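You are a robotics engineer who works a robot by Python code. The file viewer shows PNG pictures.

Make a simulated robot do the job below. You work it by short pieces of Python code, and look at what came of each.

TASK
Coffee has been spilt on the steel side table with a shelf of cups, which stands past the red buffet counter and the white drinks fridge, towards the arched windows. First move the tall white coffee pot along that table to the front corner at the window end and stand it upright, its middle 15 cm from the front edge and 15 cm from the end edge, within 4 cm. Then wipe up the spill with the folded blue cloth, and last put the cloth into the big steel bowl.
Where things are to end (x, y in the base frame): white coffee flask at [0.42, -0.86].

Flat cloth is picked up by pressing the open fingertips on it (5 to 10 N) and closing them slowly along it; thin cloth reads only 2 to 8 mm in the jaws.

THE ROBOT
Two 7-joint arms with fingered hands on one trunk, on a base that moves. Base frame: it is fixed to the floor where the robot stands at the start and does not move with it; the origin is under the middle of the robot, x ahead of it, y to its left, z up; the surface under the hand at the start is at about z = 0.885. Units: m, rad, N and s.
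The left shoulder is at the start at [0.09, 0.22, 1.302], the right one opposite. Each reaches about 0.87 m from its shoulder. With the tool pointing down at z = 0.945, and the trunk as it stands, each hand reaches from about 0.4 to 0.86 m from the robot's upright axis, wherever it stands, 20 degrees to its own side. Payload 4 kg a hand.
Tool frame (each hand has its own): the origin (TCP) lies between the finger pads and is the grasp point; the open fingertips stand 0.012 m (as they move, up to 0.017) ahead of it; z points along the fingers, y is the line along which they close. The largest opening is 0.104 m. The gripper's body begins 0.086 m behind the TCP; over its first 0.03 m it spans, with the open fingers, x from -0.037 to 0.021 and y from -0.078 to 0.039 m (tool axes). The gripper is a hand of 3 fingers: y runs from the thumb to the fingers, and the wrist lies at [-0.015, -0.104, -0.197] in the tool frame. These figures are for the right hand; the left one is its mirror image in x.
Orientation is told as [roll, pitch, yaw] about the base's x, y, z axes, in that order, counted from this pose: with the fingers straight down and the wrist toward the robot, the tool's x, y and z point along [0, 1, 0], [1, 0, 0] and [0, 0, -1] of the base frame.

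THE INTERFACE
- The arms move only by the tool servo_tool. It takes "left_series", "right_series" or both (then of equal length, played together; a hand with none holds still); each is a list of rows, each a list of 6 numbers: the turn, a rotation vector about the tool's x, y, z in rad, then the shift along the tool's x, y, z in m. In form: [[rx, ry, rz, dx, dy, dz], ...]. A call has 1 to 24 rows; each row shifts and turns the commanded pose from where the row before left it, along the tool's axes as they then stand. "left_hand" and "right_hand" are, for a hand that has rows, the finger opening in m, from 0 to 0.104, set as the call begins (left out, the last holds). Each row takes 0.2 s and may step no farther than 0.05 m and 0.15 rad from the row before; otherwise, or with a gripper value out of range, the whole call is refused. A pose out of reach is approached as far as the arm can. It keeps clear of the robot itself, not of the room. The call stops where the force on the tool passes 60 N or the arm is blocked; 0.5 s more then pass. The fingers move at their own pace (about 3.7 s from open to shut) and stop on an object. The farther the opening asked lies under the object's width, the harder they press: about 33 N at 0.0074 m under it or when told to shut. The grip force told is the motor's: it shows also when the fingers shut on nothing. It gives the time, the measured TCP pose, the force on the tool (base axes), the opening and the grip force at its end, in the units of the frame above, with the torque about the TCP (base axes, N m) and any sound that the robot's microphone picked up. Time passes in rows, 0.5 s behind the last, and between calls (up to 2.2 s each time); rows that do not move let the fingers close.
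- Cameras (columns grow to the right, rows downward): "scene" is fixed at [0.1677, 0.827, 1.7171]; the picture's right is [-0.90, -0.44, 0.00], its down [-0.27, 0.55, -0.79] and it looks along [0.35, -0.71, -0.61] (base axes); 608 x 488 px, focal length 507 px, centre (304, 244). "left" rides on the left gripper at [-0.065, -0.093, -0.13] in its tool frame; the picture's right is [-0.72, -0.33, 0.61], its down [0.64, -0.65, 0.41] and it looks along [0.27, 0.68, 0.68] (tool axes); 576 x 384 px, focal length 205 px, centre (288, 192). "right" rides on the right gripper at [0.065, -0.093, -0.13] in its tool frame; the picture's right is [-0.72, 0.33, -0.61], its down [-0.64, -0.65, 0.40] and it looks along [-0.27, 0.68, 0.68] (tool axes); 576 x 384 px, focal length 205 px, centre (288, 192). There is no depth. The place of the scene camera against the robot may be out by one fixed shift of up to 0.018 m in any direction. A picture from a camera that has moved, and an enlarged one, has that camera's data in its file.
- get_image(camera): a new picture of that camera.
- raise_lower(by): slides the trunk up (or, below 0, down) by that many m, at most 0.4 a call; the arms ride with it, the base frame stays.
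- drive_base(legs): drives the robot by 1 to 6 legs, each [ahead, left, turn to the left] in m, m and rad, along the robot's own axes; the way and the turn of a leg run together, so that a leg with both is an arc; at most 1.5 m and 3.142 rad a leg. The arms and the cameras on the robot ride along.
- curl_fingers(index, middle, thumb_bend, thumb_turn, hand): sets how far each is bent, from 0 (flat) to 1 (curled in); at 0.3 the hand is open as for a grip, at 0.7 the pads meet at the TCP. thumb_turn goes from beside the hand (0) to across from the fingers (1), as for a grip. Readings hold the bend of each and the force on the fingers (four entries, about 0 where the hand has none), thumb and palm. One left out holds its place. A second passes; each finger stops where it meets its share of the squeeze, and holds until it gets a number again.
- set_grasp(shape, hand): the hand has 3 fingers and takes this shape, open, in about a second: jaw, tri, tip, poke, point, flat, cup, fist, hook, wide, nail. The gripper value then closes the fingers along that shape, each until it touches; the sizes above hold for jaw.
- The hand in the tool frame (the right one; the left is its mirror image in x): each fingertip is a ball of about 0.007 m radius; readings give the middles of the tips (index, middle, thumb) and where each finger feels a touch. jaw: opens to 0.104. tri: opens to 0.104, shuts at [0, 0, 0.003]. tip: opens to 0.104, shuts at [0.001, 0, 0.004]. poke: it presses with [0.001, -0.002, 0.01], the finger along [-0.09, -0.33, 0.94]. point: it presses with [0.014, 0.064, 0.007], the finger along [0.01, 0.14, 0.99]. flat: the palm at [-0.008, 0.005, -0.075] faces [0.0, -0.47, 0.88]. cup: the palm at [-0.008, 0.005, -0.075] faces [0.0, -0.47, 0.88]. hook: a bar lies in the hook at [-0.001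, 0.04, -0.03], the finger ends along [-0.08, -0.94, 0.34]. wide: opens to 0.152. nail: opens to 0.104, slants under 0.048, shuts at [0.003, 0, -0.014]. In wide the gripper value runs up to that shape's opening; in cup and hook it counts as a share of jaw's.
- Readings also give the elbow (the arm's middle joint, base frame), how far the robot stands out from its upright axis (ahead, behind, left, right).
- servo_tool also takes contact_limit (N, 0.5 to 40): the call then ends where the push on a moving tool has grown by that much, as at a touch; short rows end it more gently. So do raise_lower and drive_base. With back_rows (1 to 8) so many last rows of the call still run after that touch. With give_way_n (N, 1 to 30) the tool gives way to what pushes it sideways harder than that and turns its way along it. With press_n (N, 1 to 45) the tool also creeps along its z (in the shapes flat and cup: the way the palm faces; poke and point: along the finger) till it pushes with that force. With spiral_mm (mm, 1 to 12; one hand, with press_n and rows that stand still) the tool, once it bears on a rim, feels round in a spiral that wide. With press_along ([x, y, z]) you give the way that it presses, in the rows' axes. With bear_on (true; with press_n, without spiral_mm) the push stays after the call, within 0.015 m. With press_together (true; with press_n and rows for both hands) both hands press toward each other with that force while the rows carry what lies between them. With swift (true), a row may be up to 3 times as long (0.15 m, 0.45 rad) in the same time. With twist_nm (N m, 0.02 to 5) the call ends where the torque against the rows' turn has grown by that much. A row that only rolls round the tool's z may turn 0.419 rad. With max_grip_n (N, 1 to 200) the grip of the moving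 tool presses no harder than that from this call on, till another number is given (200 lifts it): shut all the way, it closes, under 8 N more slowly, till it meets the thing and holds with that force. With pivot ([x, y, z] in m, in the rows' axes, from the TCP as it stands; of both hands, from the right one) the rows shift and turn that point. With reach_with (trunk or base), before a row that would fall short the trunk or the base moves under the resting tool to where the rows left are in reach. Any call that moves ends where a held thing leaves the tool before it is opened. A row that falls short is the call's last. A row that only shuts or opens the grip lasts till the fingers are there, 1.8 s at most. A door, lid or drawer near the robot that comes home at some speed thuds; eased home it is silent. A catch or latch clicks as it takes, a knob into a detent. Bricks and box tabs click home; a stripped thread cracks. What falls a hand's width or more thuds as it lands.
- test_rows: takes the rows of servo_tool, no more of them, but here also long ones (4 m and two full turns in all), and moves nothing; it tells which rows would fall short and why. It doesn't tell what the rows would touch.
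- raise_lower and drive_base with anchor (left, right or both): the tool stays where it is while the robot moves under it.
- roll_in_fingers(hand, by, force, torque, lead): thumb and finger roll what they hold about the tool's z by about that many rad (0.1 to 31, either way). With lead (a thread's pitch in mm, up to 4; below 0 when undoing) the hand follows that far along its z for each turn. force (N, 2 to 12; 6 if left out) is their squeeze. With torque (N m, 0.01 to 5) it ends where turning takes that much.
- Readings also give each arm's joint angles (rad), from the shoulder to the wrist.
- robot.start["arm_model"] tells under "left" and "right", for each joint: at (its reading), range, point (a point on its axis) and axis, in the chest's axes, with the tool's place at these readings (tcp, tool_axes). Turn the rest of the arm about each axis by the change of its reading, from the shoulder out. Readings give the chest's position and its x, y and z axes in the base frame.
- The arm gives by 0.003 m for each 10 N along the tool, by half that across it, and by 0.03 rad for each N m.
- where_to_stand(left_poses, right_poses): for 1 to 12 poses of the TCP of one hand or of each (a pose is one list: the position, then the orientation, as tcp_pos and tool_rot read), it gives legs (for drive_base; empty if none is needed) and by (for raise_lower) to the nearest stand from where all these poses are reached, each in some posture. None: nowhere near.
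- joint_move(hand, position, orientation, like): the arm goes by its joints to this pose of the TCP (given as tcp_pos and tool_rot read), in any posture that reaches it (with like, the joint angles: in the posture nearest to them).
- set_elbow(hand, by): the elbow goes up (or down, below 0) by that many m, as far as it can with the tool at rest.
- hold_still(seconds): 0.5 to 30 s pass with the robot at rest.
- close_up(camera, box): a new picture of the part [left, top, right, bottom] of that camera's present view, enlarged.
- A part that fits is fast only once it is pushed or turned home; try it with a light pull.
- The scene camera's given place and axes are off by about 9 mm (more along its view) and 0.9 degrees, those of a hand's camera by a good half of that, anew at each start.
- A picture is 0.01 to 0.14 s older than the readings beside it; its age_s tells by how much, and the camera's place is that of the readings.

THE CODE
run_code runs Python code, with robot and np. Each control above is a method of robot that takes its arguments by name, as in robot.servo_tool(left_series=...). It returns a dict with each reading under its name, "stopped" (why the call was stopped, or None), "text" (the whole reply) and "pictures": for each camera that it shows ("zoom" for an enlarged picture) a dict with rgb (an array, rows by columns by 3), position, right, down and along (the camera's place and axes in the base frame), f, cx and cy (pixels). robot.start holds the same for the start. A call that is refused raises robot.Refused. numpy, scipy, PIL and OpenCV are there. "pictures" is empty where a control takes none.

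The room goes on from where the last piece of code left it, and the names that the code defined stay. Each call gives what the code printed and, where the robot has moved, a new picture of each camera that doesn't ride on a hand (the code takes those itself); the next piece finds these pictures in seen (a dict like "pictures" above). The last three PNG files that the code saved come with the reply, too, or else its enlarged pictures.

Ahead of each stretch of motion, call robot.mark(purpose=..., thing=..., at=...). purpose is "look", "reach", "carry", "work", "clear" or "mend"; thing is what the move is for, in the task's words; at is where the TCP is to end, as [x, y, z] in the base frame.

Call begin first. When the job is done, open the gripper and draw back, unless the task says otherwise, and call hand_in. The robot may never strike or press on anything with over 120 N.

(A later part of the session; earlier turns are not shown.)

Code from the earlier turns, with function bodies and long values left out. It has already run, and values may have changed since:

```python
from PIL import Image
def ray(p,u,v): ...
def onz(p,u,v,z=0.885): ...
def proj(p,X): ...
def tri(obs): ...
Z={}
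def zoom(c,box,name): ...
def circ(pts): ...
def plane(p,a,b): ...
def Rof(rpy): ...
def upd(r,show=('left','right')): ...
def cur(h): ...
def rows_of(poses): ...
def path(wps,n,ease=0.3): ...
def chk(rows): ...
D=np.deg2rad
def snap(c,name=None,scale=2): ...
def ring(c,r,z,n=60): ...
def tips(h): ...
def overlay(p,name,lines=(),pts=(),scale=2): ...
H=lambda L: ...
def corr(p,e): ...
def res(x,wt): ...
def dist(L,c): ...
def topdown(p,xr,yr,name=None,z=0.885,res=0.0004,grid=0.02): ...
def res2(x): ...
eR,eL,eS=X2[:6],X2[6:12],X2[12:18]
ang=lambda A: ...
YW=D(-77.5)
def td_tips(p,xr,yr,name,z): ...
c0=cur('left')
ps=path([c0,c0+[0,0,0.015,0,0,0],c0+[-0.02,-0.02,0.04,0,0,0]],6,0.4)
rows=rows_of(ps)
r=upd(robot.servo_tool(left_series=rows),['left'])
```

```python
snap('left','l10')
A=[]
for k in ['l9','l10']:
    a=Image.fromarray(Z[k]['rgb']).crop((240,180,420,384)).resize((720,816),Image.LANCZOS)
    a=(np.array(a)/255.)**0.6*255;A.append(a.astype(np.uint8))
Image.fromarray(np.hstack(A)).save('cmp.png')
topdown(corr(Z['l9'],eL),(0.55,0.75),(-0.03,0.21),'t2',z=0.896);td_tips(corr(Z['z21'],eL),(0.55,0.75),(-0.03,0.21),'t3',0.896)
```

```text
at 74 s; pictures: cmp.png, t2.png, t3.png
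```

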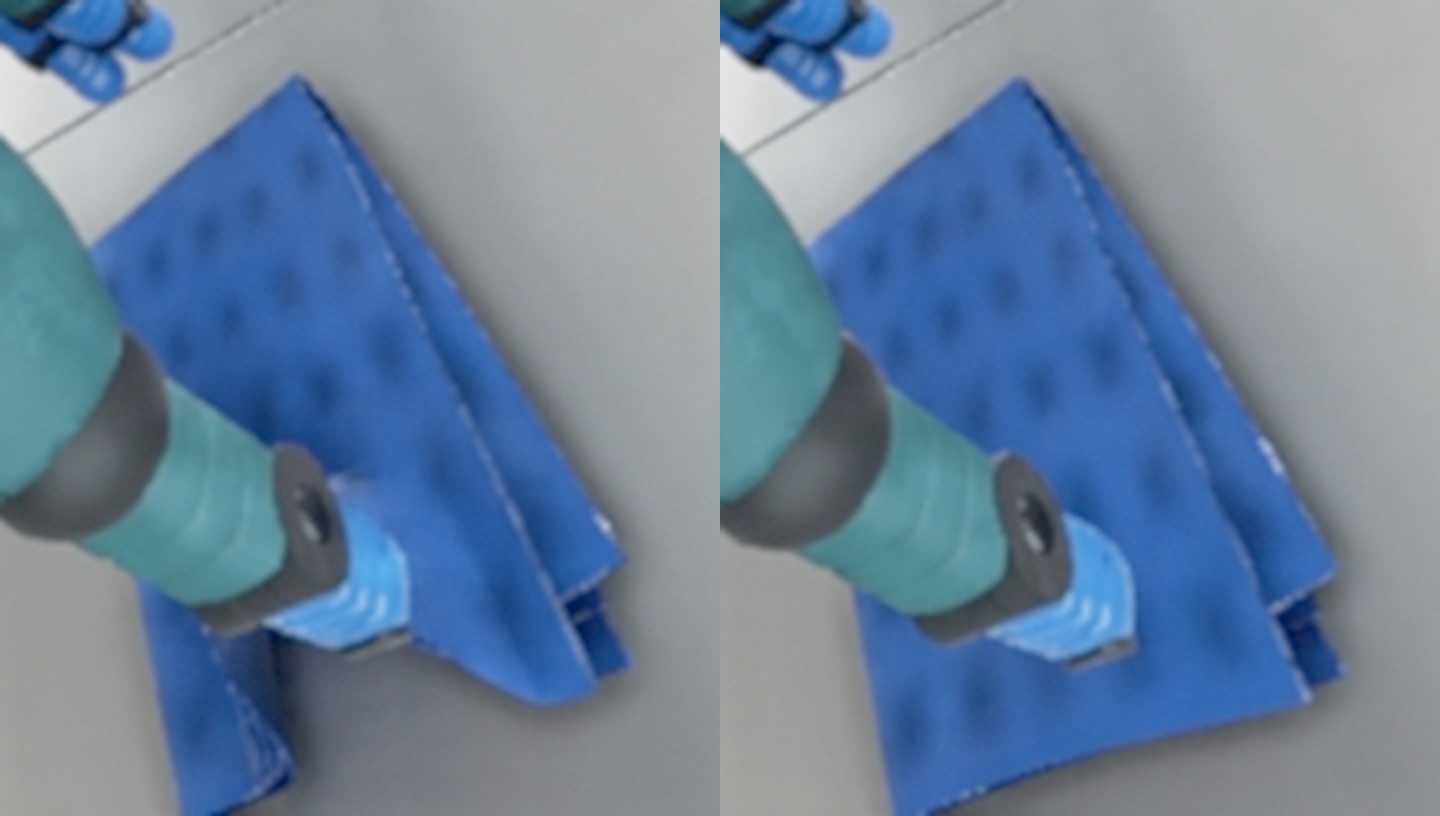

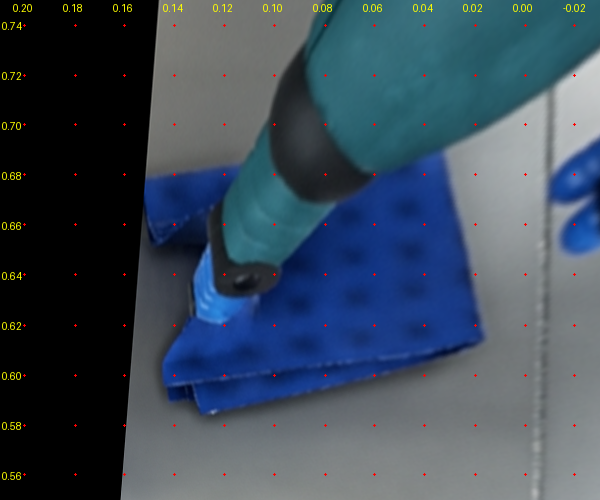

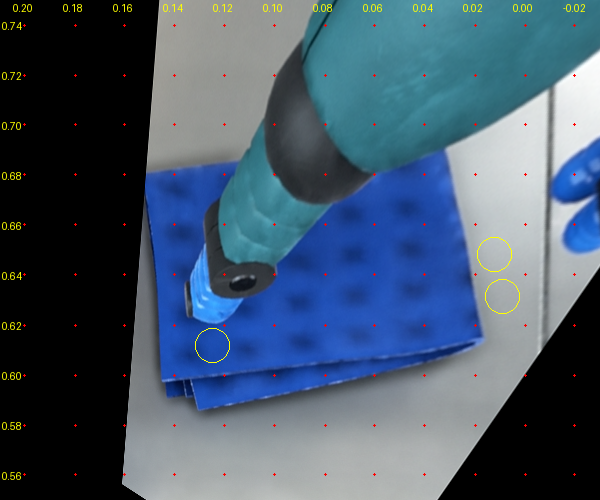

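```python
robot.mark(purpose='mend',thing='folded blue cloth',at=[0.64,0.085,0.917])
YW=D(-83.5)
ps=path([cur('left'),[0.638,0.083,0.927,0,0,YW],[0.6395,0.085,0.92,0,0,YW]],9,0.3)
rows=rows_of(ps);chk(rows)
r=upd(robot.servo_tool(left_series=rows,left_hand=0.042),['left'])
c0=cur('left')
ps=path([c0,[0.615,-0.06,c0[2],0,0,YW],[0.55,-0.21,c0[2],0,0,YW]],18,0.3)
print(robot.test_rows(left_series=rows_of(ps))['text'])
snap('left','l11');td_tips(corr(Z['l11'],eL),(0.55,0.75),(-0.03,0.21),'t3',0.896)
```

```text
n 9 max turn 0.028 max step 0.0043
t 76.4 stopped None base [0.0013, -0.0024, 0.003] chest [0.003, -0.0027, 1.2836]
left {'tcp_pos': [0.6402, 0.0835, 0.9197], 'tool_rot': [0.001, 0.0, -1.457], 'ft_force': [-0.2, -0.3, 0.3], 'ft_torque': [0.0, 0.04, -0.03], 'grip_width': 0.042, 'grasp_force': 0.0, 'shape': 'wide', 'bend': [0.54, 0.54, 0.54, 1.0], 'finger forces': [0.1, 0.0, 0.0, 0.0, 0.1, 0.0], 'fingertips': [[-0.0071, 0.0282, 0.0039], [0.0108, 0.0282, 0.0042], [-0.0004, -0.0285, 0.0029]], 'joint angles': [1.038, 0.632, -1.066, 1.068, 1.801, -1.031, -1.073], 'elbow': [0.3636, 0.3414, 1.1788]}
every row is in reach
left fingertips at the last pose, as now bent (base frame): [[0.547, -0.237, 0.915], [0.564, -0.235, 0.915], [0.547, -0.18, 0.916]]
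at 76 s; pictures: scene, l11.png, t3.png
```

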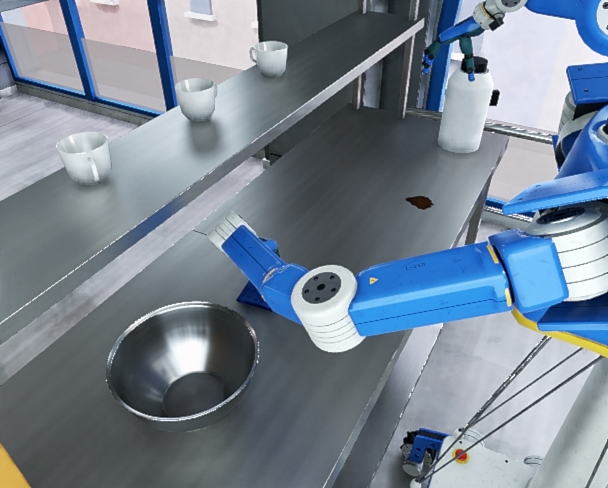

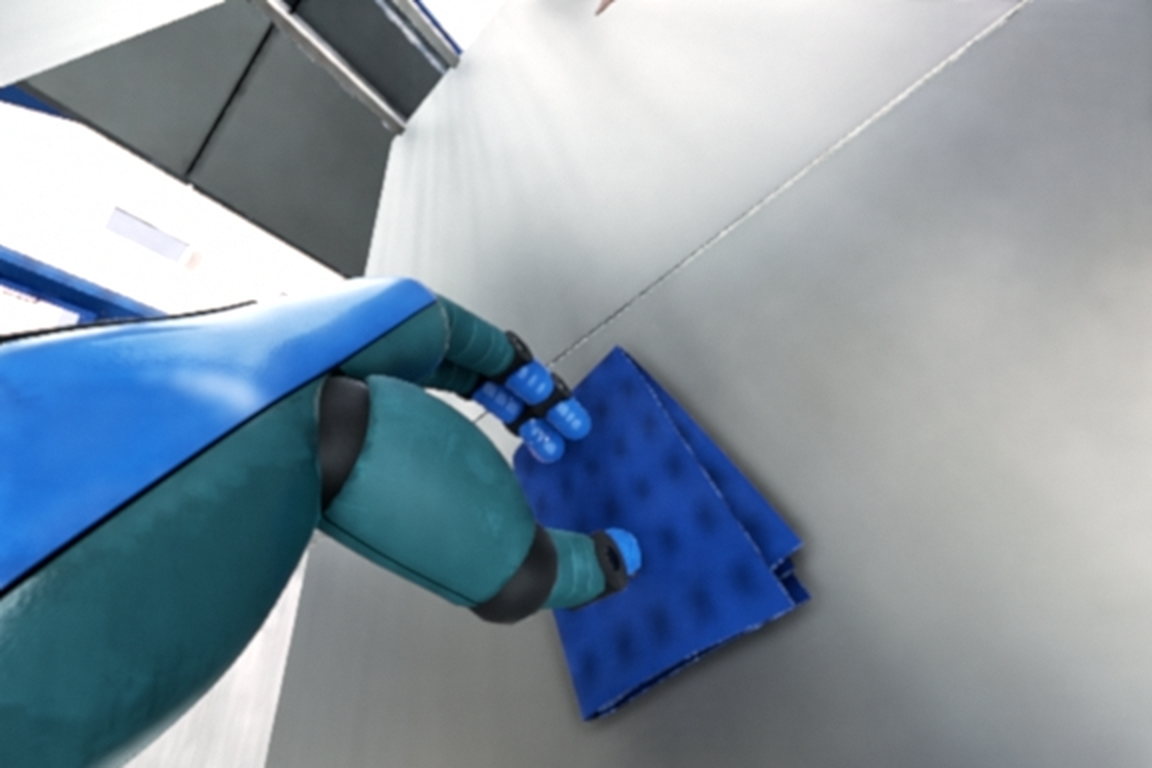

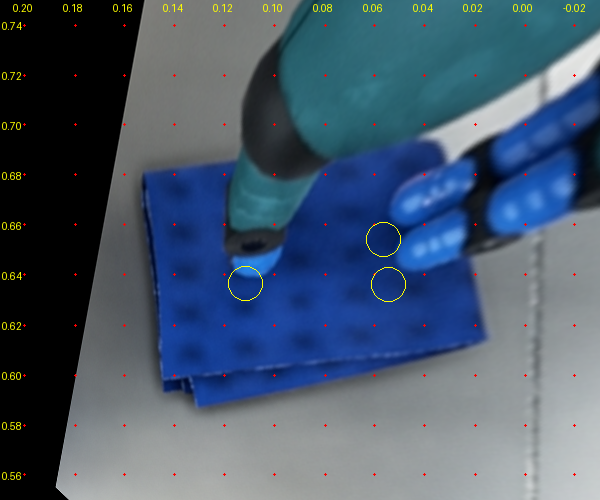

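```python
robot.mark(purpose='carry',thing='folded blue cloth',at=[0.545,-0.44,0.917])
c0=cur('left')
ps=path([c0,[0.622,-0.015,c0[2],0,0,YW]],8,0.35)
rows=[[0]*6]*4+rows_of(ps);chk(rows)
r=upd(robot.servo_tool(left_series=rows,press_n=6),['left'])
snap('left','l12');zoom('right',[0,0,150,130],'z23');
```

```text
n 12 max turn 0.0 max step 0.0192
t 79.4 stopped None base [0.0013, -0.0024, 0.003] chest [0.0022, -0.0009, 1.2834]
left {'tcp_pos': [0.6218, -0.0135, 0.9167], 'tool_rot': [0.004, 0.006, -1.453], 'ft_force': [0.9, 2.5, 7.9], 'ft_torque': [0.3, 0.04, -0.06], 'grip_width': 0.0425, 'grasp_force': 0.1, 'shape': 'wide', 'bend': [0.54, 0.54, 0.54, 1.0], 'finger forces': [0.1, 0.0, 0.1, 0.1, 7.1, 0.0], 'fingertips': [[-0.0071, 0.0282, 0.0039], [0.0108, 0.0282, 0.0042], [0.0001, -0.0302, 0.003]], 'touch': [None, None, [-0.0029, -0.0331, 0.0114]], 'joint angles': [1.086, 0.476, -1.114, 1.084, 1.676, -0.958, -0.873], 'elbow': [0.3793, 0.2928, 1.1734]}
z23 (384, 576, 3) 606.6 850.7 567.1
at 80 s; pictures: scene, l12.png, z23.png
```

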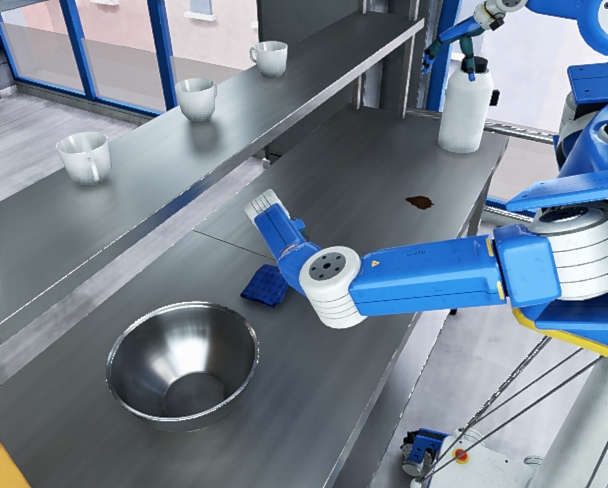

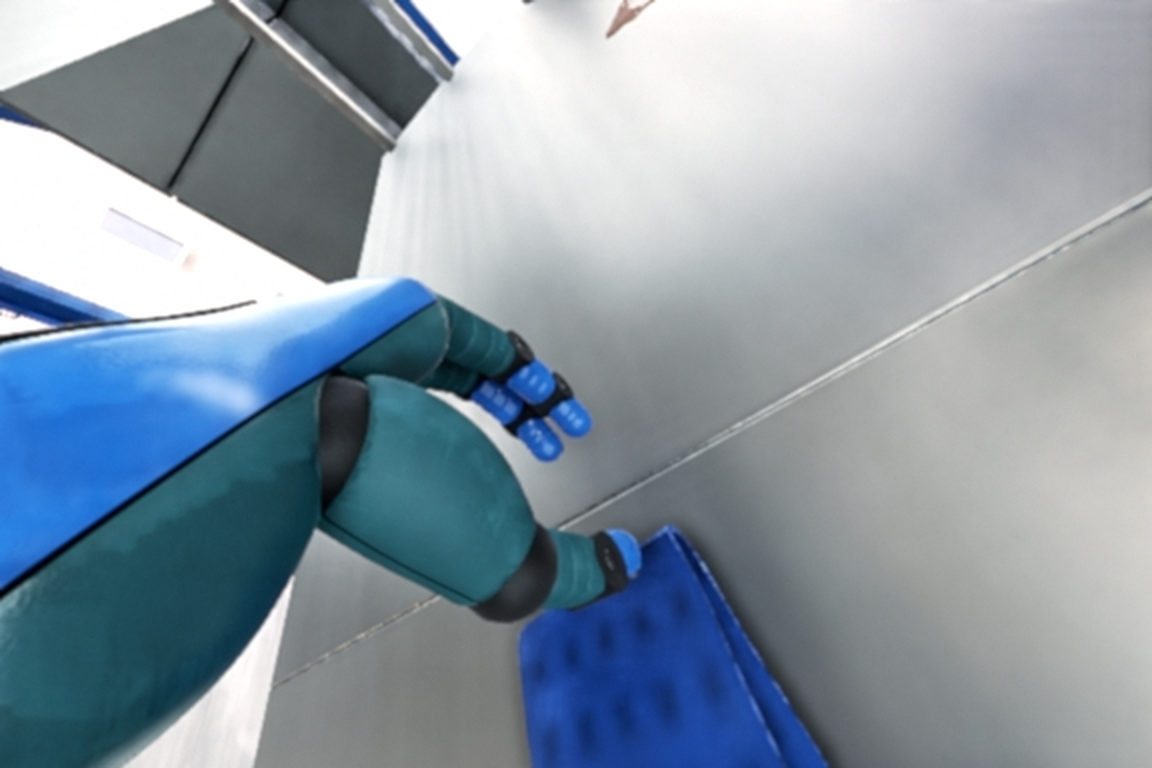

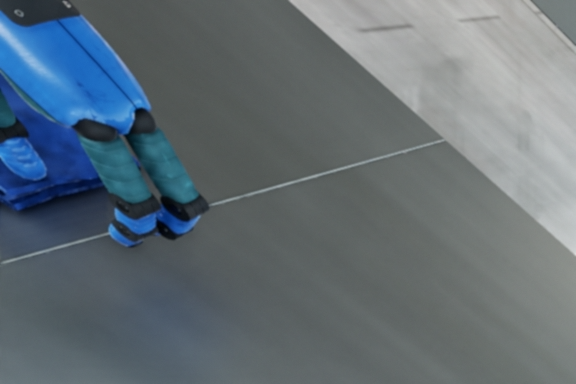

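```python
zoom('scene',[215,240,315,325],'z24');zoom('left',[240,200,440,384],'z25')
td_tips(corr(Z['z25'],eL),(0.53,0.73),(-0.06,0.18),'t2',0.896);td_tips(corr(Z['z24'],eS),(0.53,0.73),(-0.06,0.18),'t3',0.896)
print([onz(corr(Z['l12'],eL),u/2,v/2) for u,v in [(560,527),(700,450),(1150,190)]])
```

```text
z24 (488, 608, 3) 2908.9 527.9 23.0
z25 (384, 576, 3) 428.5 179.5 -16.7
[array([ 0.6614, -0.0172,  0.885 ]), array([ 0.5849, -0.0146,  0.885 ]), array([ 0.4378, -0.0129,  0.885 ])]
at 82 s; pictures: z25.png, t2.png, t3.png
```

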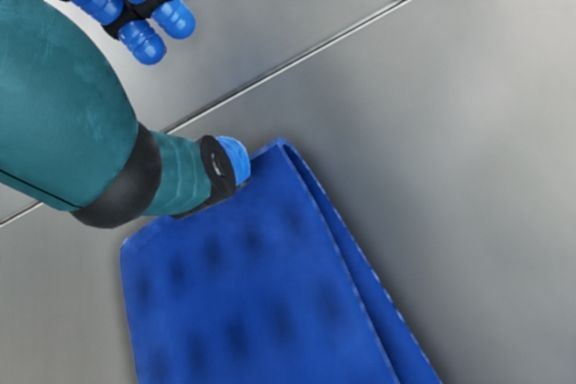

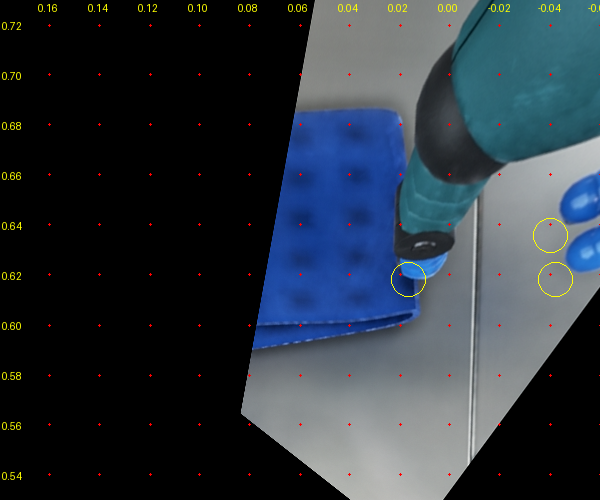

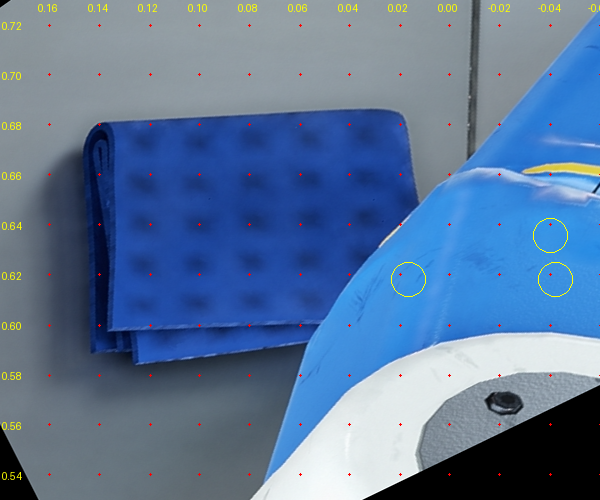

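```python
robot.mark(purpose='mend',thing='folded blue cloth',at=[0.638,0.076,0.903])
c0=cur('left');YW=D(2)
up=c0+[0.001,0.004,0.012,0,0,0.03]
ps=np.vstack([c0,path([up,[0.638,0.075,0.924,0,0,YW]],13,0.2)])
rows=rows_of(ps);chk(rows)
r=upd(robot.servo_tool(left_series=rows,left_hand=0.118),['left'])
c0=cur('left')
if r['stopped'] is None and r['left_grip_width']>0.11:
    rows=rows_of(path([c0,[0.639,0.075,0.9025,0,0,YW]],5,0));chk(rows)
    r=upd(robot.servo_tool(left_series=rows,contact_limit=4),['left'])
zoom('scene',[215,235,315,320],'z24');snap('left','l13');td_tips(corr(Z['l13'],eL),(0.53,0.73),(-0.06,0.18),'t2',0.896)
```

```text
n 14 max turn 0.139 max step 0.0127
t 84.9 stopped None base [0.0013, -0.0024, 0.003] chest [0.0029, -0.0018, 1.2843]
left {'tcp_pos': [0.6383, 0.0732, 0.9199], 'tool_rot': [-0.011, 0.005, 0.033], 'ft_force': [0.2, 0.2, -0.4], 'ft_torque': [0.02, 0.02, 0.02], 'grip_width': 0.1184, 'grasp_force': 0.1, 'shape': 'wide', 'bend': [0.27, 0.26, 0.1, 0.98], 'finger forces': [0.0, 0.0, 0.0, 0.1, 0.2, 0.0], 'fingertips': [[-0.006, 0.0661, -0.0028], [0.0112, 0.0663, 0.0002], [0.0002, -0.0664, -0.0023]], 'joint angles': [0.96, 0.644, -1.122, 1.566, 0.548, -1.208, 1.216], 'elbow': [0.3493, 0.3519, 1.159]}
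n 5 max turn 0.002 max step 0.0035
t 86.3 stopped None base [0.0013, -0.0024, 0.003] chest [0.003, -0.0019, 1.2843]
left {'tcp_pos': [0.6407, 0.0754, 0.9017], 'tool_rot': [0.003, 0.005, 0.031], 'ft_force': [-0.4, -0.6, 0.6], 'ft_torque': [0.0, -0.01, 0.03], 'grip_width': 0.1184, 'grasp_force': 0.2, 'shape': 'wide', 'bend': [0.27, 0.26, 0.1, 0.98], 'finger forces': [0.1, 0.1, 0.0, 0.1, 0.1, 0.0], 'fingertips': [[-0.006, 0.0661, -0.0028], [0.0112, 0.0663, 0.0002], [0.0002, -0.0664, -0.0023]], 'joint angles': [0.944, 0.623, -1.138, 1.527, 0.518, -1.185, 1.215], 'elbow': [0.3475, 0.3483, 1.1515]}
z24 (488, 608, 3) 2908.9 527.9 51.7
at 86 s; pictures: scene, z24.png, l13.png, t2.png
```

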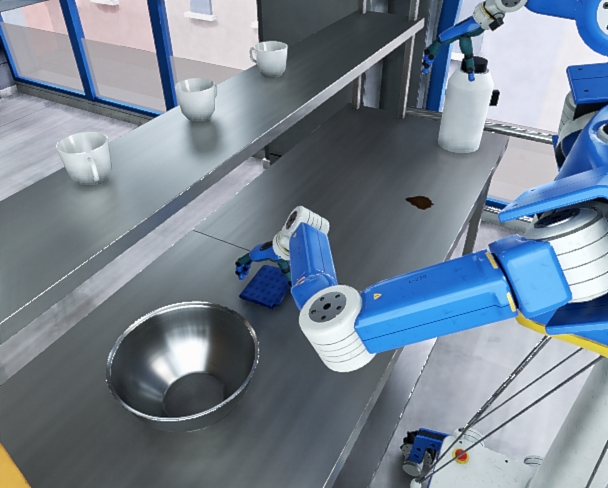

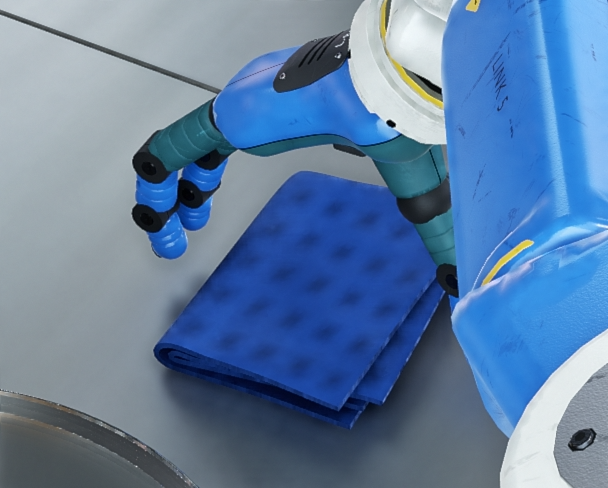

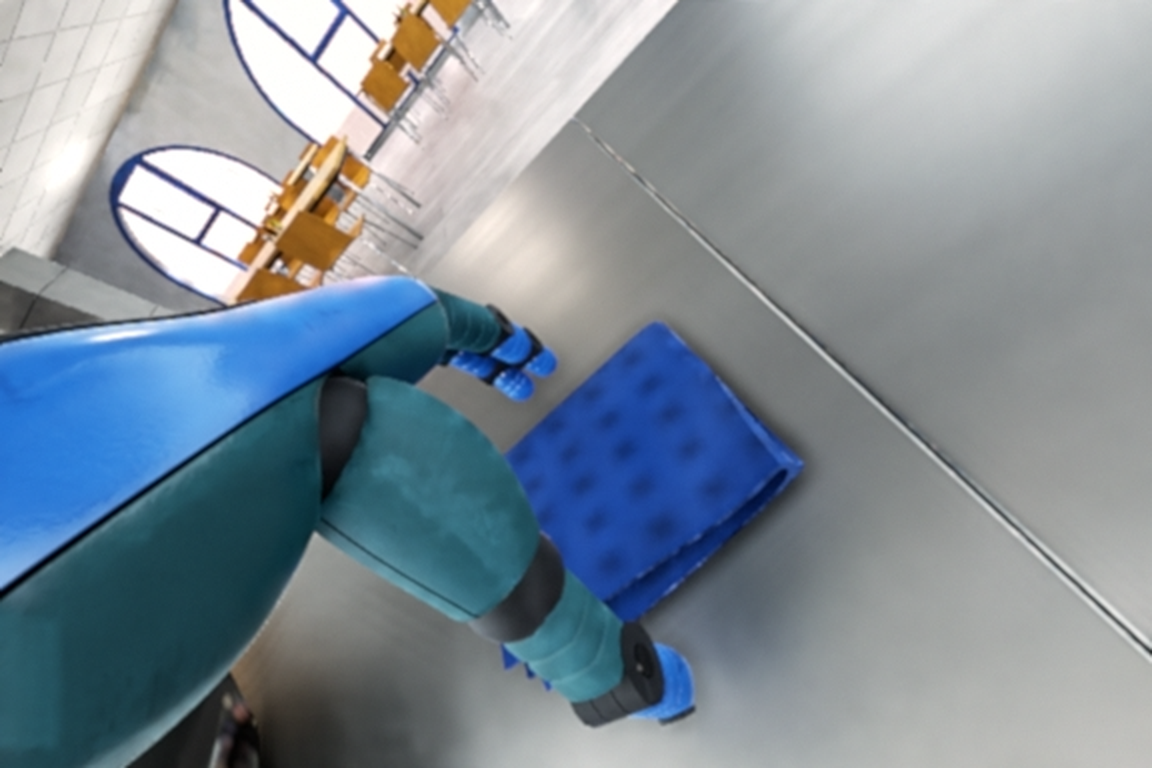

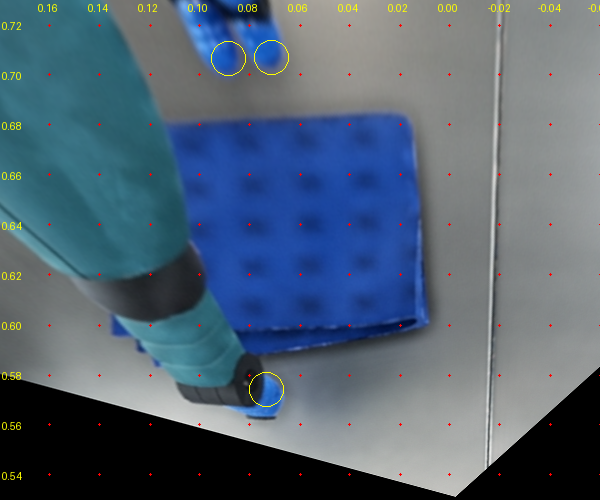

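```python
r=upd(robot.servo_tool(left_series=[[0,0,0,0,-0.002,0]]+[[0]*6]*5,left_hand=0.083,max_grip_n=13),['left'])
zoom('scene',[215,235,315,320],'z24');snap('left','l13')
c0=cur('left')
ps=path([c0,[0.615,-0.06,c0[2],0,0,YW],[0.55,-0.21,c0[2],0,0,D(-10)],[0.36,-0.19,c0[2],0,0,D(-10)]],20,0.)
print(robot.test_rows(left_series=rows_of(ps))['text'])
```

```text
t 90.1 stopped None base [0.0013, -0.0024, 0.003] chest [0.0029, -0.0015, 1.2848]
left {'tcp_pos': [0.6377, 0.0759, 0.9057], 'tool_rot': [0.003, 0.002, 0.034], 'ft_force': [2.4, -0.9, 4.7], 'mean force': [0.67, -0.11, 1.8], 'ft_torque': [0.04, 0.07, 0.01], 'grip_width': 0.0874, 'grasp_force': 13.1, 'shape': 'wide', 'bend': [0.39, 0.39, 0.33, 0.98], 'finger forces': [8.1, 5.1, 0.0, 0.0, 9.8, 0.0], 'fingertips': [[-0.0057, 0.0472, 0.0038], [0.0115, 0.047, 0.004], [0.0002, -0.0546, 0.0034]], 'touch': [[-0.0057, 0.0437, 0.0048], [0.0109, 0.0416, 0.0044], [0.0001, -0.0514, 0.0077]], 'joint angles': [0.946, 0.625, -1.136, 1.534, 0.518, -1.189, 1.216], 'elbow': [0.3437, 0.3475, 1.1529]}
z24 (488, 608, 3) 2908.9 527.9 51.7
every row is in reach
left fingertips at the last pose, as now bent (base frame): [[0.406, -0.203, 0.897], [0.409, -0.186, 0.897], [0.306, -0.179, 0.898]]
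at 91 s; pictures: scene, z24.png, l13.png
```

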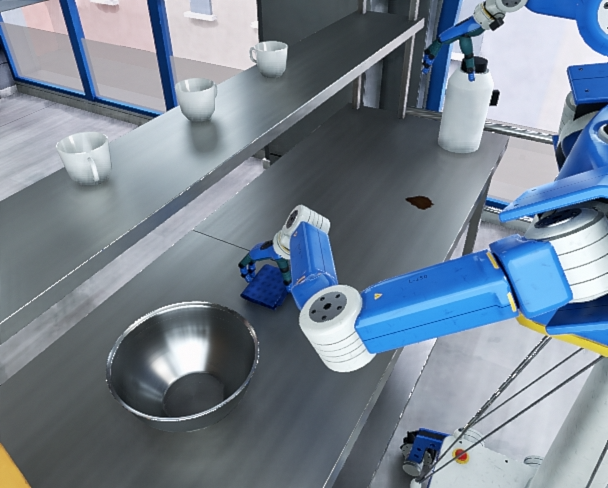

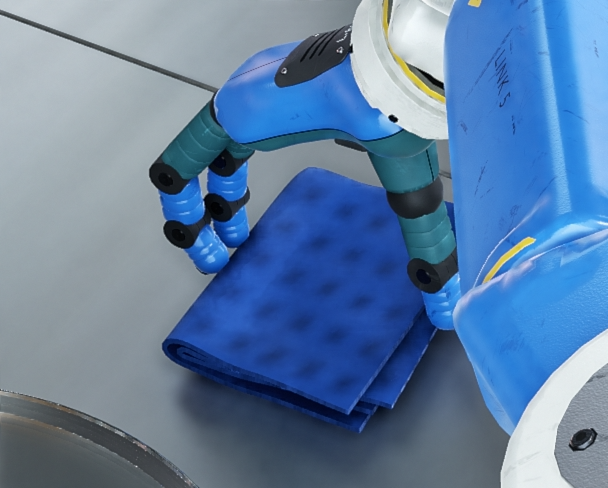

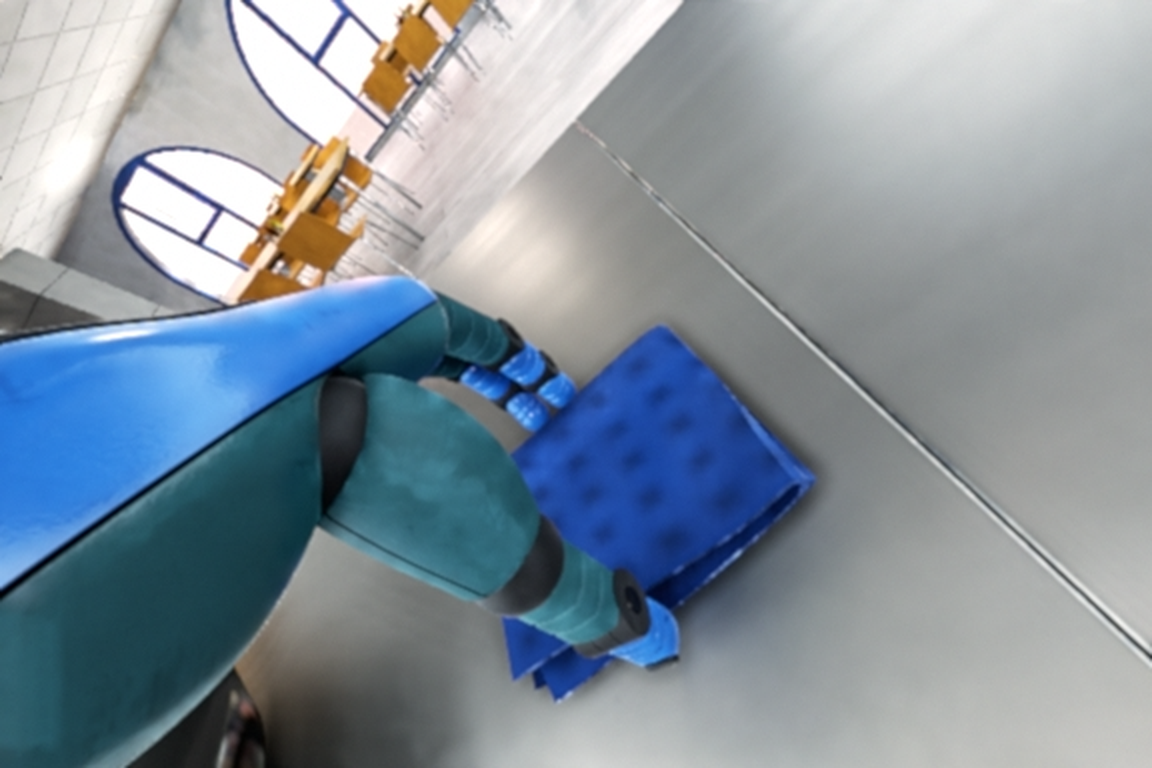

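```python
robot.mark(purpose='carry',thing='folded blue cloth',at=[0.545,-0.44,0.902])
def blue(p):
    a=p['rgb'].astype(int);m=(a[...,2]>a[...,0]+50)&(a[...,2]>a[...,1]+40);m[:,:300]=0;m[280:]=0
    v,u=np.nonzero(m);return np.array([u.mean(),v.mean(),len(u)]) if len(u) else np.zeros(3)
b0=blue(Z['l13'])
c0=cur('left')
ps=path([c0,c0+[-0.001,-0.004,-0.003,0,0,0],c0+[-0.022,-0.09,-0.003,0,0,0]],8,0.45)
rows=rows_of(ps);chk(rows)
r=upd(robot.servo_tool(left_series=rows),['left'])
b1=blue(snap('left','l14'));print(b0,b1)
zoom('right',[0,0,150,130],'z23');
```

```text
n 8 max turn 0.0 max step 0.0208
t 92.9 stopped stopped in row 8 (left hand): the held thing left the tool; the commanded pose is now the measured one base [0.0013, -0.0024, 0.003] chest [0.0025, -0.0024, 1.2841]
left {'tcp_pos': [0.616, -0.0138, 0.899], 'tool_rot': [0.001, -0.001, 0.033], 'ft_force': [-0.6, 0.4, -0.5], 'ft_torque': [0.0, 0.0, 0.0], 'grip_width': 0.0818, 'grasp_force': 0.1, 'shape': 'wide', 'bend': [0.38, 0.38, 0.39, 0.98], 'finger forces': [0.1, 0.1, 0.0, 0.0, 0.0, 0.1], 'fingertips': [[-0.0063, 0.0474, 0.0033], [0.0115, 0.0493, 0.0036], [0.0004, -0.0481, 0.0029]], 'joint angles': [0.984, 0.421, -1.18, 1.473, 0.435, -1.295, 1.323], 'elbow': [0.3623, 0.2831, 1.139]}
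[ 341.8691  229.4291 8685.    ] [ 329.8781  222.6268 5866.    ]
z23 (384, 576, 3) 606.6 850.7 567.1
at 93 s; pictures: scene, l14.png, z23.png
```

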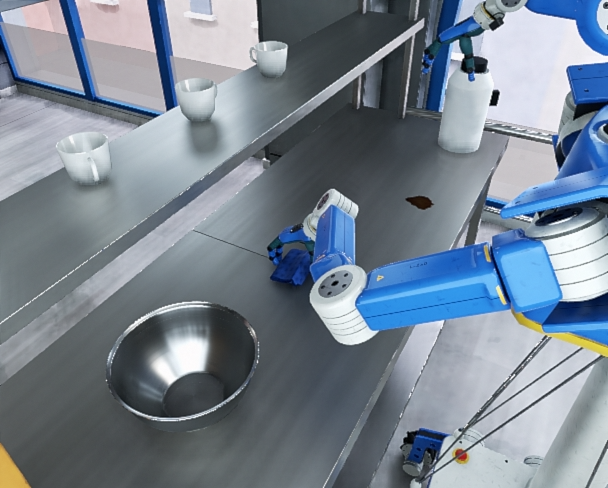

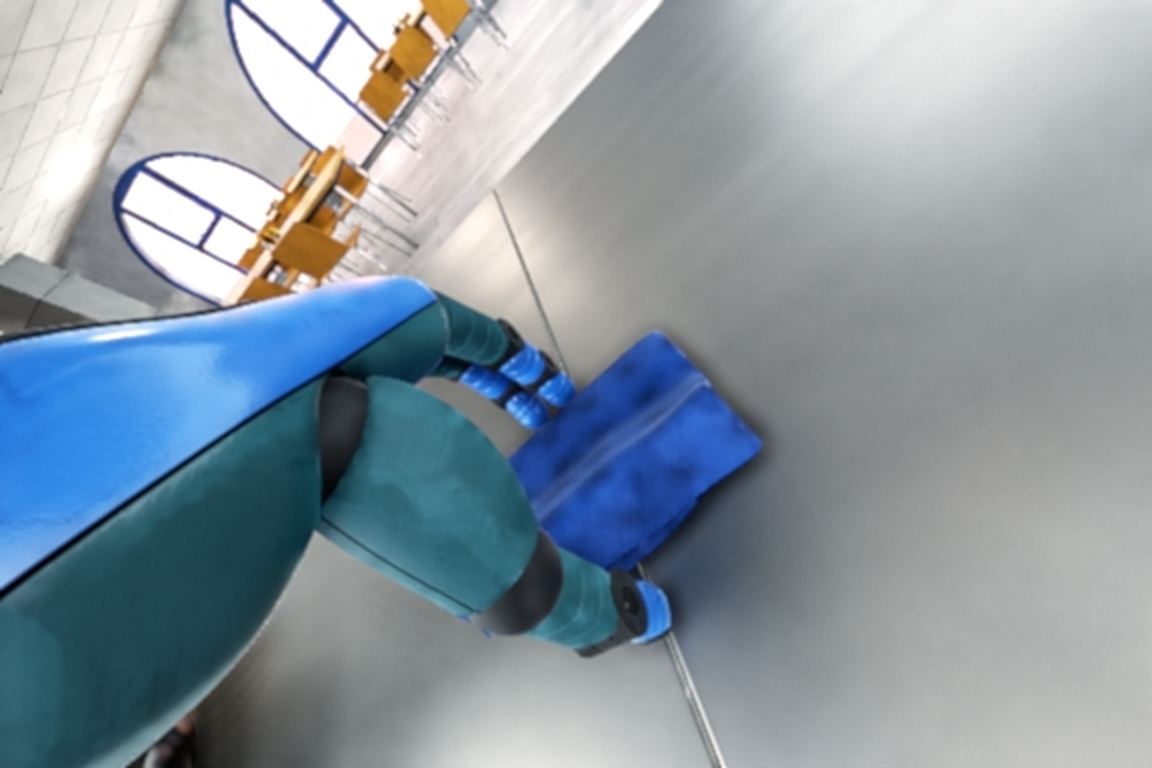

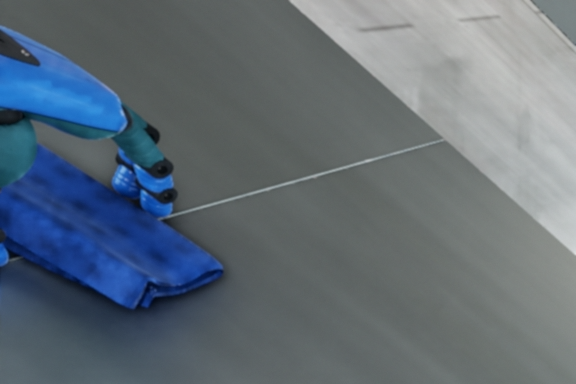

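```python
zoom('scene',[255,225,335,300],'z24');zoom('left',[220,150,410,340],'z25');zoom('right',[0,30,90,110],'z23');
```

```text
z24 (488, 608, 3) 3296.8 362.6 123.6
z25 (384, 576, 3) 415.0 233.4 84.9
z23 (384, 576, 3) 985.7 1382.4 777.6
at 95 s; pictures: z24.png, z25.png, z23.png
```

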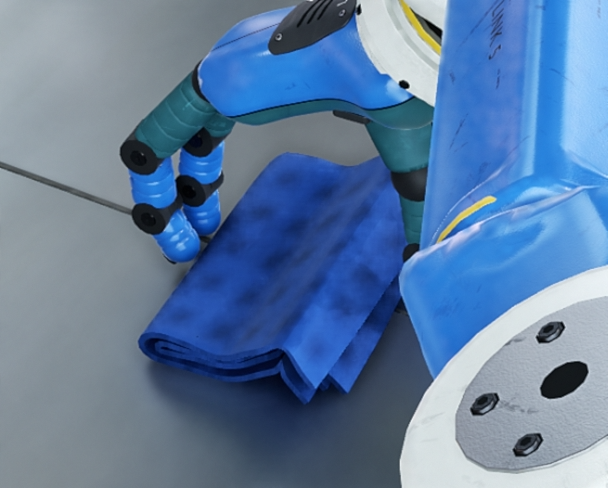

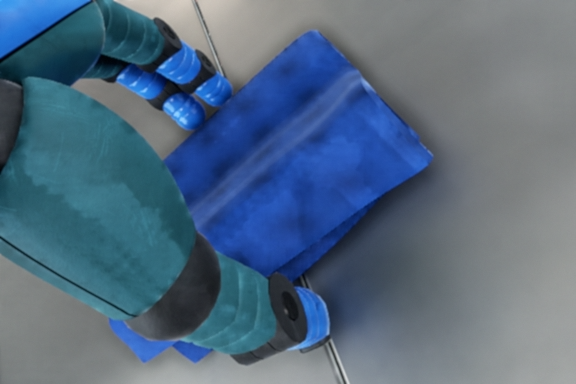

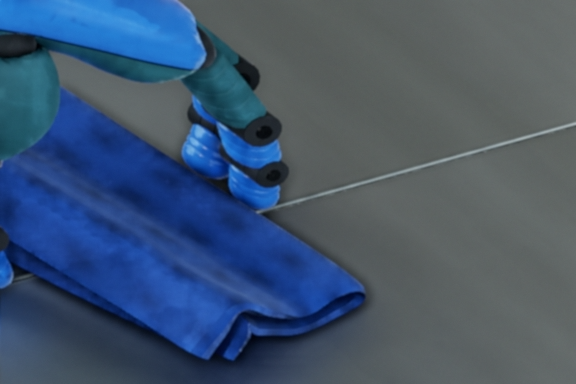

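```python
robot.mark(purpose='mend',thing='folded blue cloth',at=[0.616,-0.014,0.899])
r=upd(robot.servo_tool(left_series=[[0]*6]*11,left_hand=0.0,max_grip_n=15),['left'])
zoom('scene',[255,225,335,300],'z24');zoom('left',[220,150,410,340],'z25');zoom('right',[0,30,90,110],'z23');
```

```text
t 99.6 stopped None base [0.0013, -0.0024, 0.003] chest [0.0025, -0.0023, 1.2841]
left {'tcp_pos': [0.616, -0.0137, 0.8988], 'tool_rot': [0.001, -0.001, 0.033], 'ft_force': [-0.7, 0.5, -0.6], 'mean force': [-0.08, -0.03, -0.03], 'ft_torque': [-0.01, -0.01, -0.02], 'grip_width': 0.0292, 'grasp_force': 15.2, 'shape': 'wide', 'bend': [0.6, 0.61, 0.57, 1.0], 'finger forces': [7.5, 5.0, 0.0, 0.0, 12.2, 0.1], 'fingertips': [[-0.0044, 0.0201, 0.0036], [0.0108, 0.0186, 0.0037], [-0.0006, -0.0223, 0.0022]], 'touch': [[-0.0064, 0.0155, 0.0028], [0.0115, 0.0139, 0.0035], [0.0004, -0.0184, -0.0002]], 'joint angles': [0.984, 0.421, -1.18, 1.473, 0.435, -1.295, 1.323], 'elbow': [0.3623, 0.2831, 1.139]}
z24 (488, 608, 3) 3296.8 362.6 123.6
z25 (384, 576, 3) 415.0 233.4 84.9
z23 (384, 576, 3) 985.7 1382.4 777.6
at 100 s; pictures: scene, z24.png, z25.png, z23.png
```

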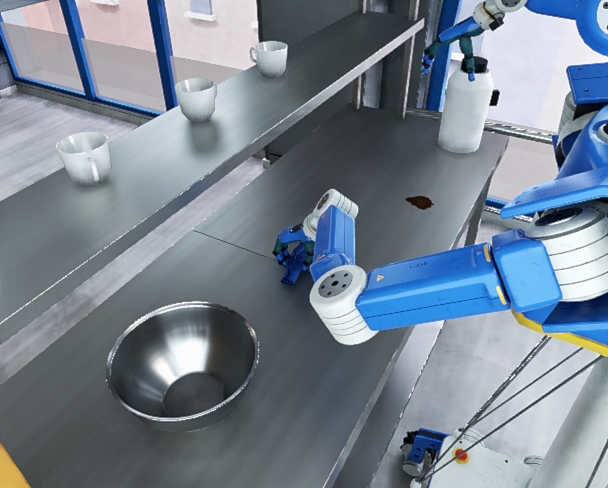

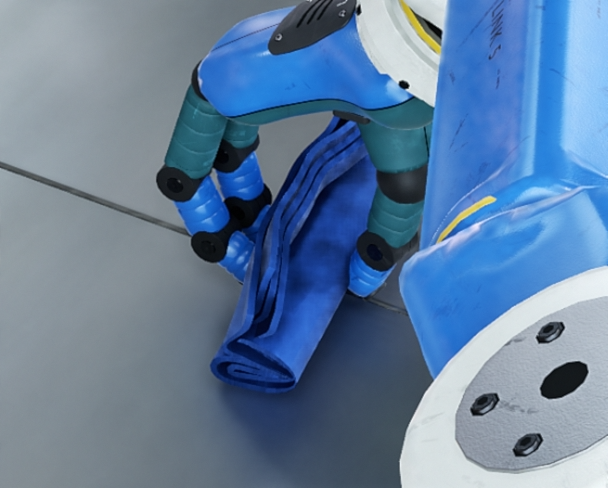

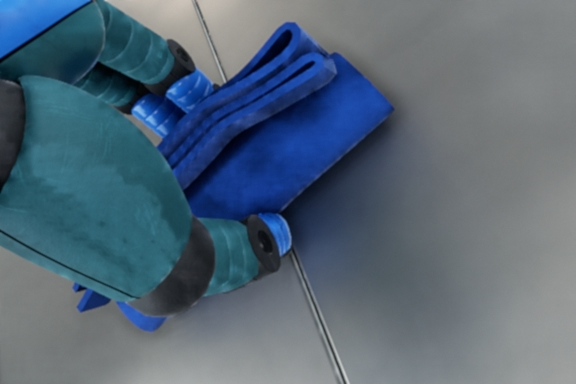

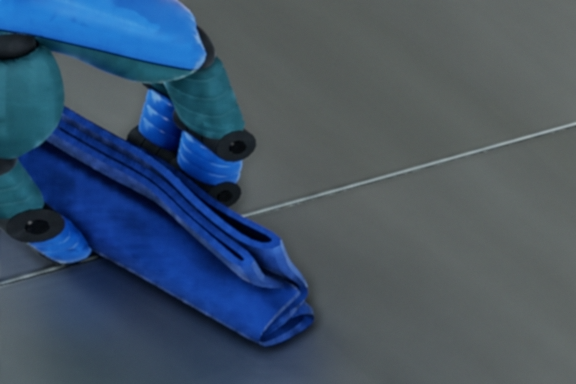

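```python
print(tri([(corr(Z['z25'],eL),393,112),(corr(Z['z23'],eR),262,344)]))
robot.mark(purpose='carry',thing='folded blue cloth',at=[0.52,-0.44,0.905])
c0=cur('left');gripC=c0.copy()
ps=path([c0,c0+[-0.002,-0.008,0.018,0,0,0],[0.58,-0.10,0.935,0,0,D(-3)],[0.525,-0.21,0.93,0,0,D(-10)]],11,0.35)
rows=rows_of(ps);chk(rows)
r=upd(robot.servo_tool(left_series=rows),['left'])
snap('left','l15');zoom('right',[0,40,190,230],'z23');
```

```text
(array([ 0.6053, -0.0756,  0.8933]), [np.float64(0.0012079893082854126), np.float64(0.0012079893082852283)])
n 11 max turn 0.041 max step 0.0359
t 102.5 stopped None base [0.0013, -0.0024, 0.003] chest [0.0021, -0.0032, 1.2852]
left {'tcp_pos': [0.5244, -0.2092, 0.9298], 'tool_rot': [0.002, 0.0, -0.172], 'ft_force': [-0.4, -0.3, -0.2], 'ft_torque': [0.0, 0.02, 0.0], 'grip_width': 0.0293, 'grasp_force': 14.2, 'shape': 'wide', 'bend': [0.6, 0.61, 0.57, 1.0], 'finger forces': [7.4, 5.3, 0.0, 0.0, 12.0, 0.1], 'fingertips': [[-0.0044, 0.0201, 0.0036], [0.0108, 0.0186, 0.0037], [-0.0004, -0.022, 0.0021]], 'touch': [[-0.0063, 0.0156, 0.0028], [0.0107, 0.0148, 0.0029], [-0.0003, -0.0183, 0.0001]], 'joint angles': [1.121, 0.0, -1.244, 1.312, 0.419, -1.396, 1.342], 'elbow': [0.3609, 0.1396, 1.1439]}
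z23 (384, 576, 3) 415.0 582.1 307.2
at 103 s; pictures: scene, l15.png, z23.png
```

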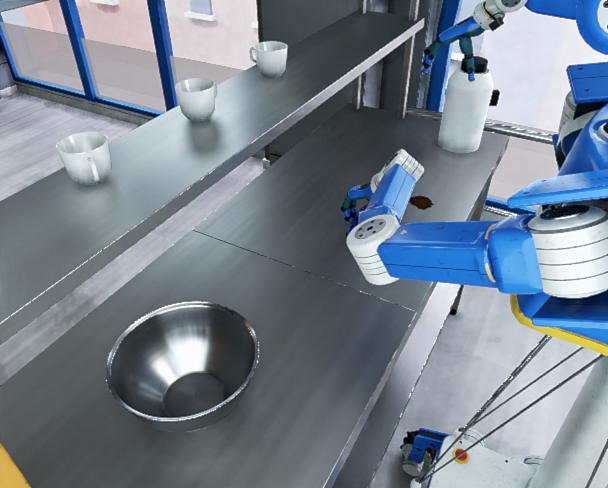

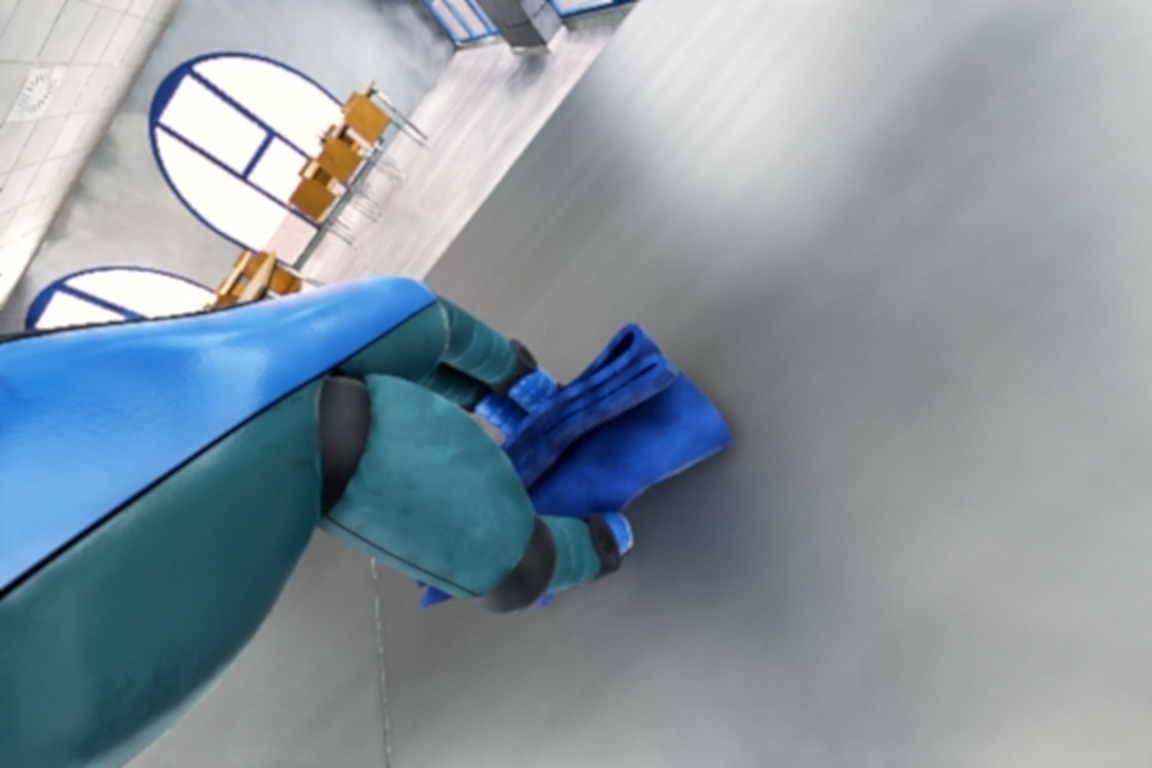

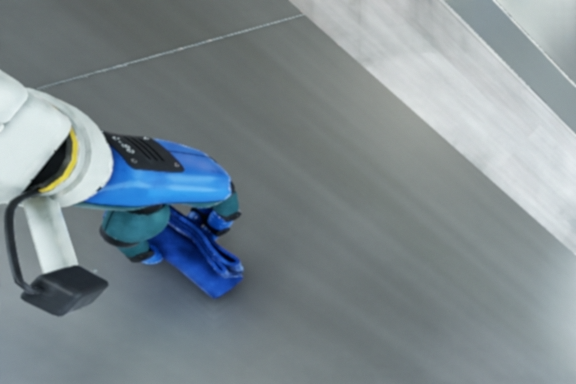

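```python
a=zoom('left',[200,150,410,330],'z26');b=zoom('right',[10,115,100,205],'z27');zoom('scene',[320,170,400,250],'z28');
```

```text
z26 (384, 576, 3) 438.1 251.7 89.6
z27 (384, 576, 3) 876.1 1228.8 328.5
z28 (488, 608, 3) 3090.7 -37.6 451.4
at 105 s; pictures: z26.png, z27.png, z28.png
```

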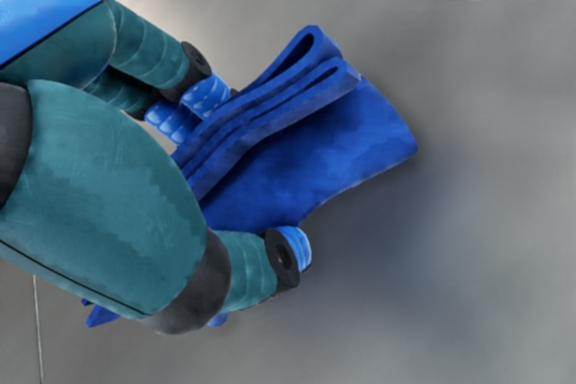

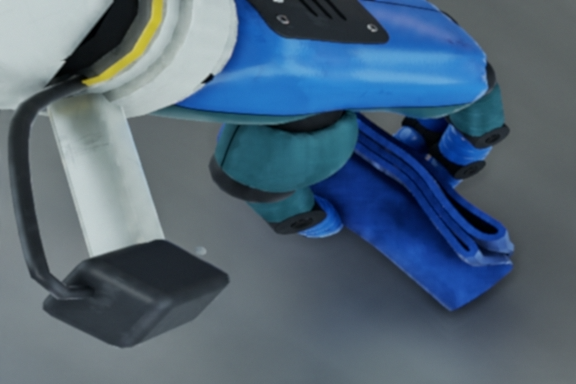

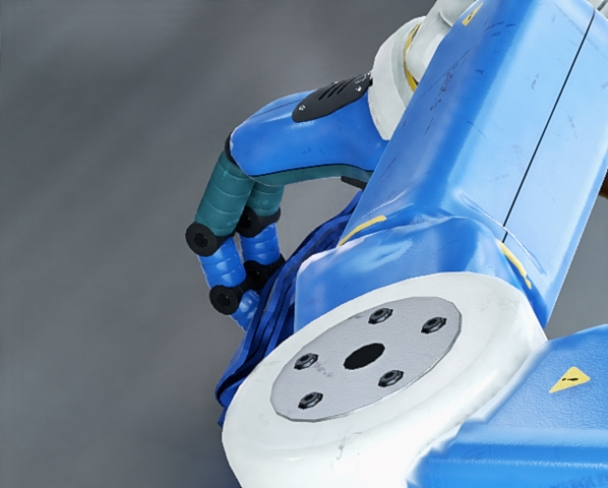

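```python
T=tri([(corr(Z['z26'],eL),418,150),(corr(Z['z27'],eR),452,310)]);print(T)
robot.mark(purpose='carry',thing='folded blue cloth',at=[0.515,-0.44,0.905])
r=upd(robot.drive_base(legs=[[-0.008,-0.23,0]]))
snap('left','l16');snap('right','r16');
```

```text
(array([ 0.5057, -0.2592,  0.9032]), [np.float64(0.001908863866597351), np.float64(0.001908863866597459)])
t 107.4 stopped None base [-0.0063, -0.2264, -0.001] chest [-0.0055, -0.2347, 1.2853]
left {'tcp_pos': [0.517, -0.4405, 0.9302], 'tool_rot': [0.003, 0.002, -0.174], 'ft_force': [-0.6, -0.6, 0.1], 'ft_torque': [0.01, -0.02, 0.0], 'grip_width': 0.0293, 'grasp_force': 15.5, 'shape': 'wide', 'bend': [0.6, 0.61, 0.57, 1.0], 'finger forces': [7.4, 5.4, 0.1, 0.0, 12.2, 0.0], 'fingertips': [[-0.0044, 0.0201, 0.0036], [0.0108, 0.0186, 0.0037], [-0.0004, -0.022, 0.0021]], 'touch': [[-0.0059, 0.0158, 0.003], [0.0111, 0.0137, 0.0024], [-0.0001, -0.0186, -0.0007]], 'joint angles': [1.121, -0.002, -1.244, 1.311, 0.419, -1.396, 1.342], 'elbow': [0.3504, -0.0881, 1.1449]}
right {'tcp_pos': [0.4115, -0.702, 1.2547], 'tool_rot': [-0.001, -0.004, -0.088], 'ft_force': [-0.4, -0.2, 0.2], 'ft_torque': [0.04, -0.02, 0.02], 'grip_width': 0.0965, 'grasp_force': 0.1, 'shape': 'jaw', 'bend': [0.3, 0.3, 0.34, 0.97], 'finger forces': [0.0, 0.1, 0.0, 0.0, 0.0, 0.0], 'fingertips': [[0.0054, 0.0591, 0.0029], [-0.011, 0.0593, 0.0045], [0.002, -0.0597, 0.0025]], 'joint angles': [1.489, 2.271, -1.295, 2.112, 1.803, -1.054, 0.323], 'elbow': [-0.0138, -0.7382, 1.4112]}
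at 108 s; pictures: scene, l16.png, r16.png
```

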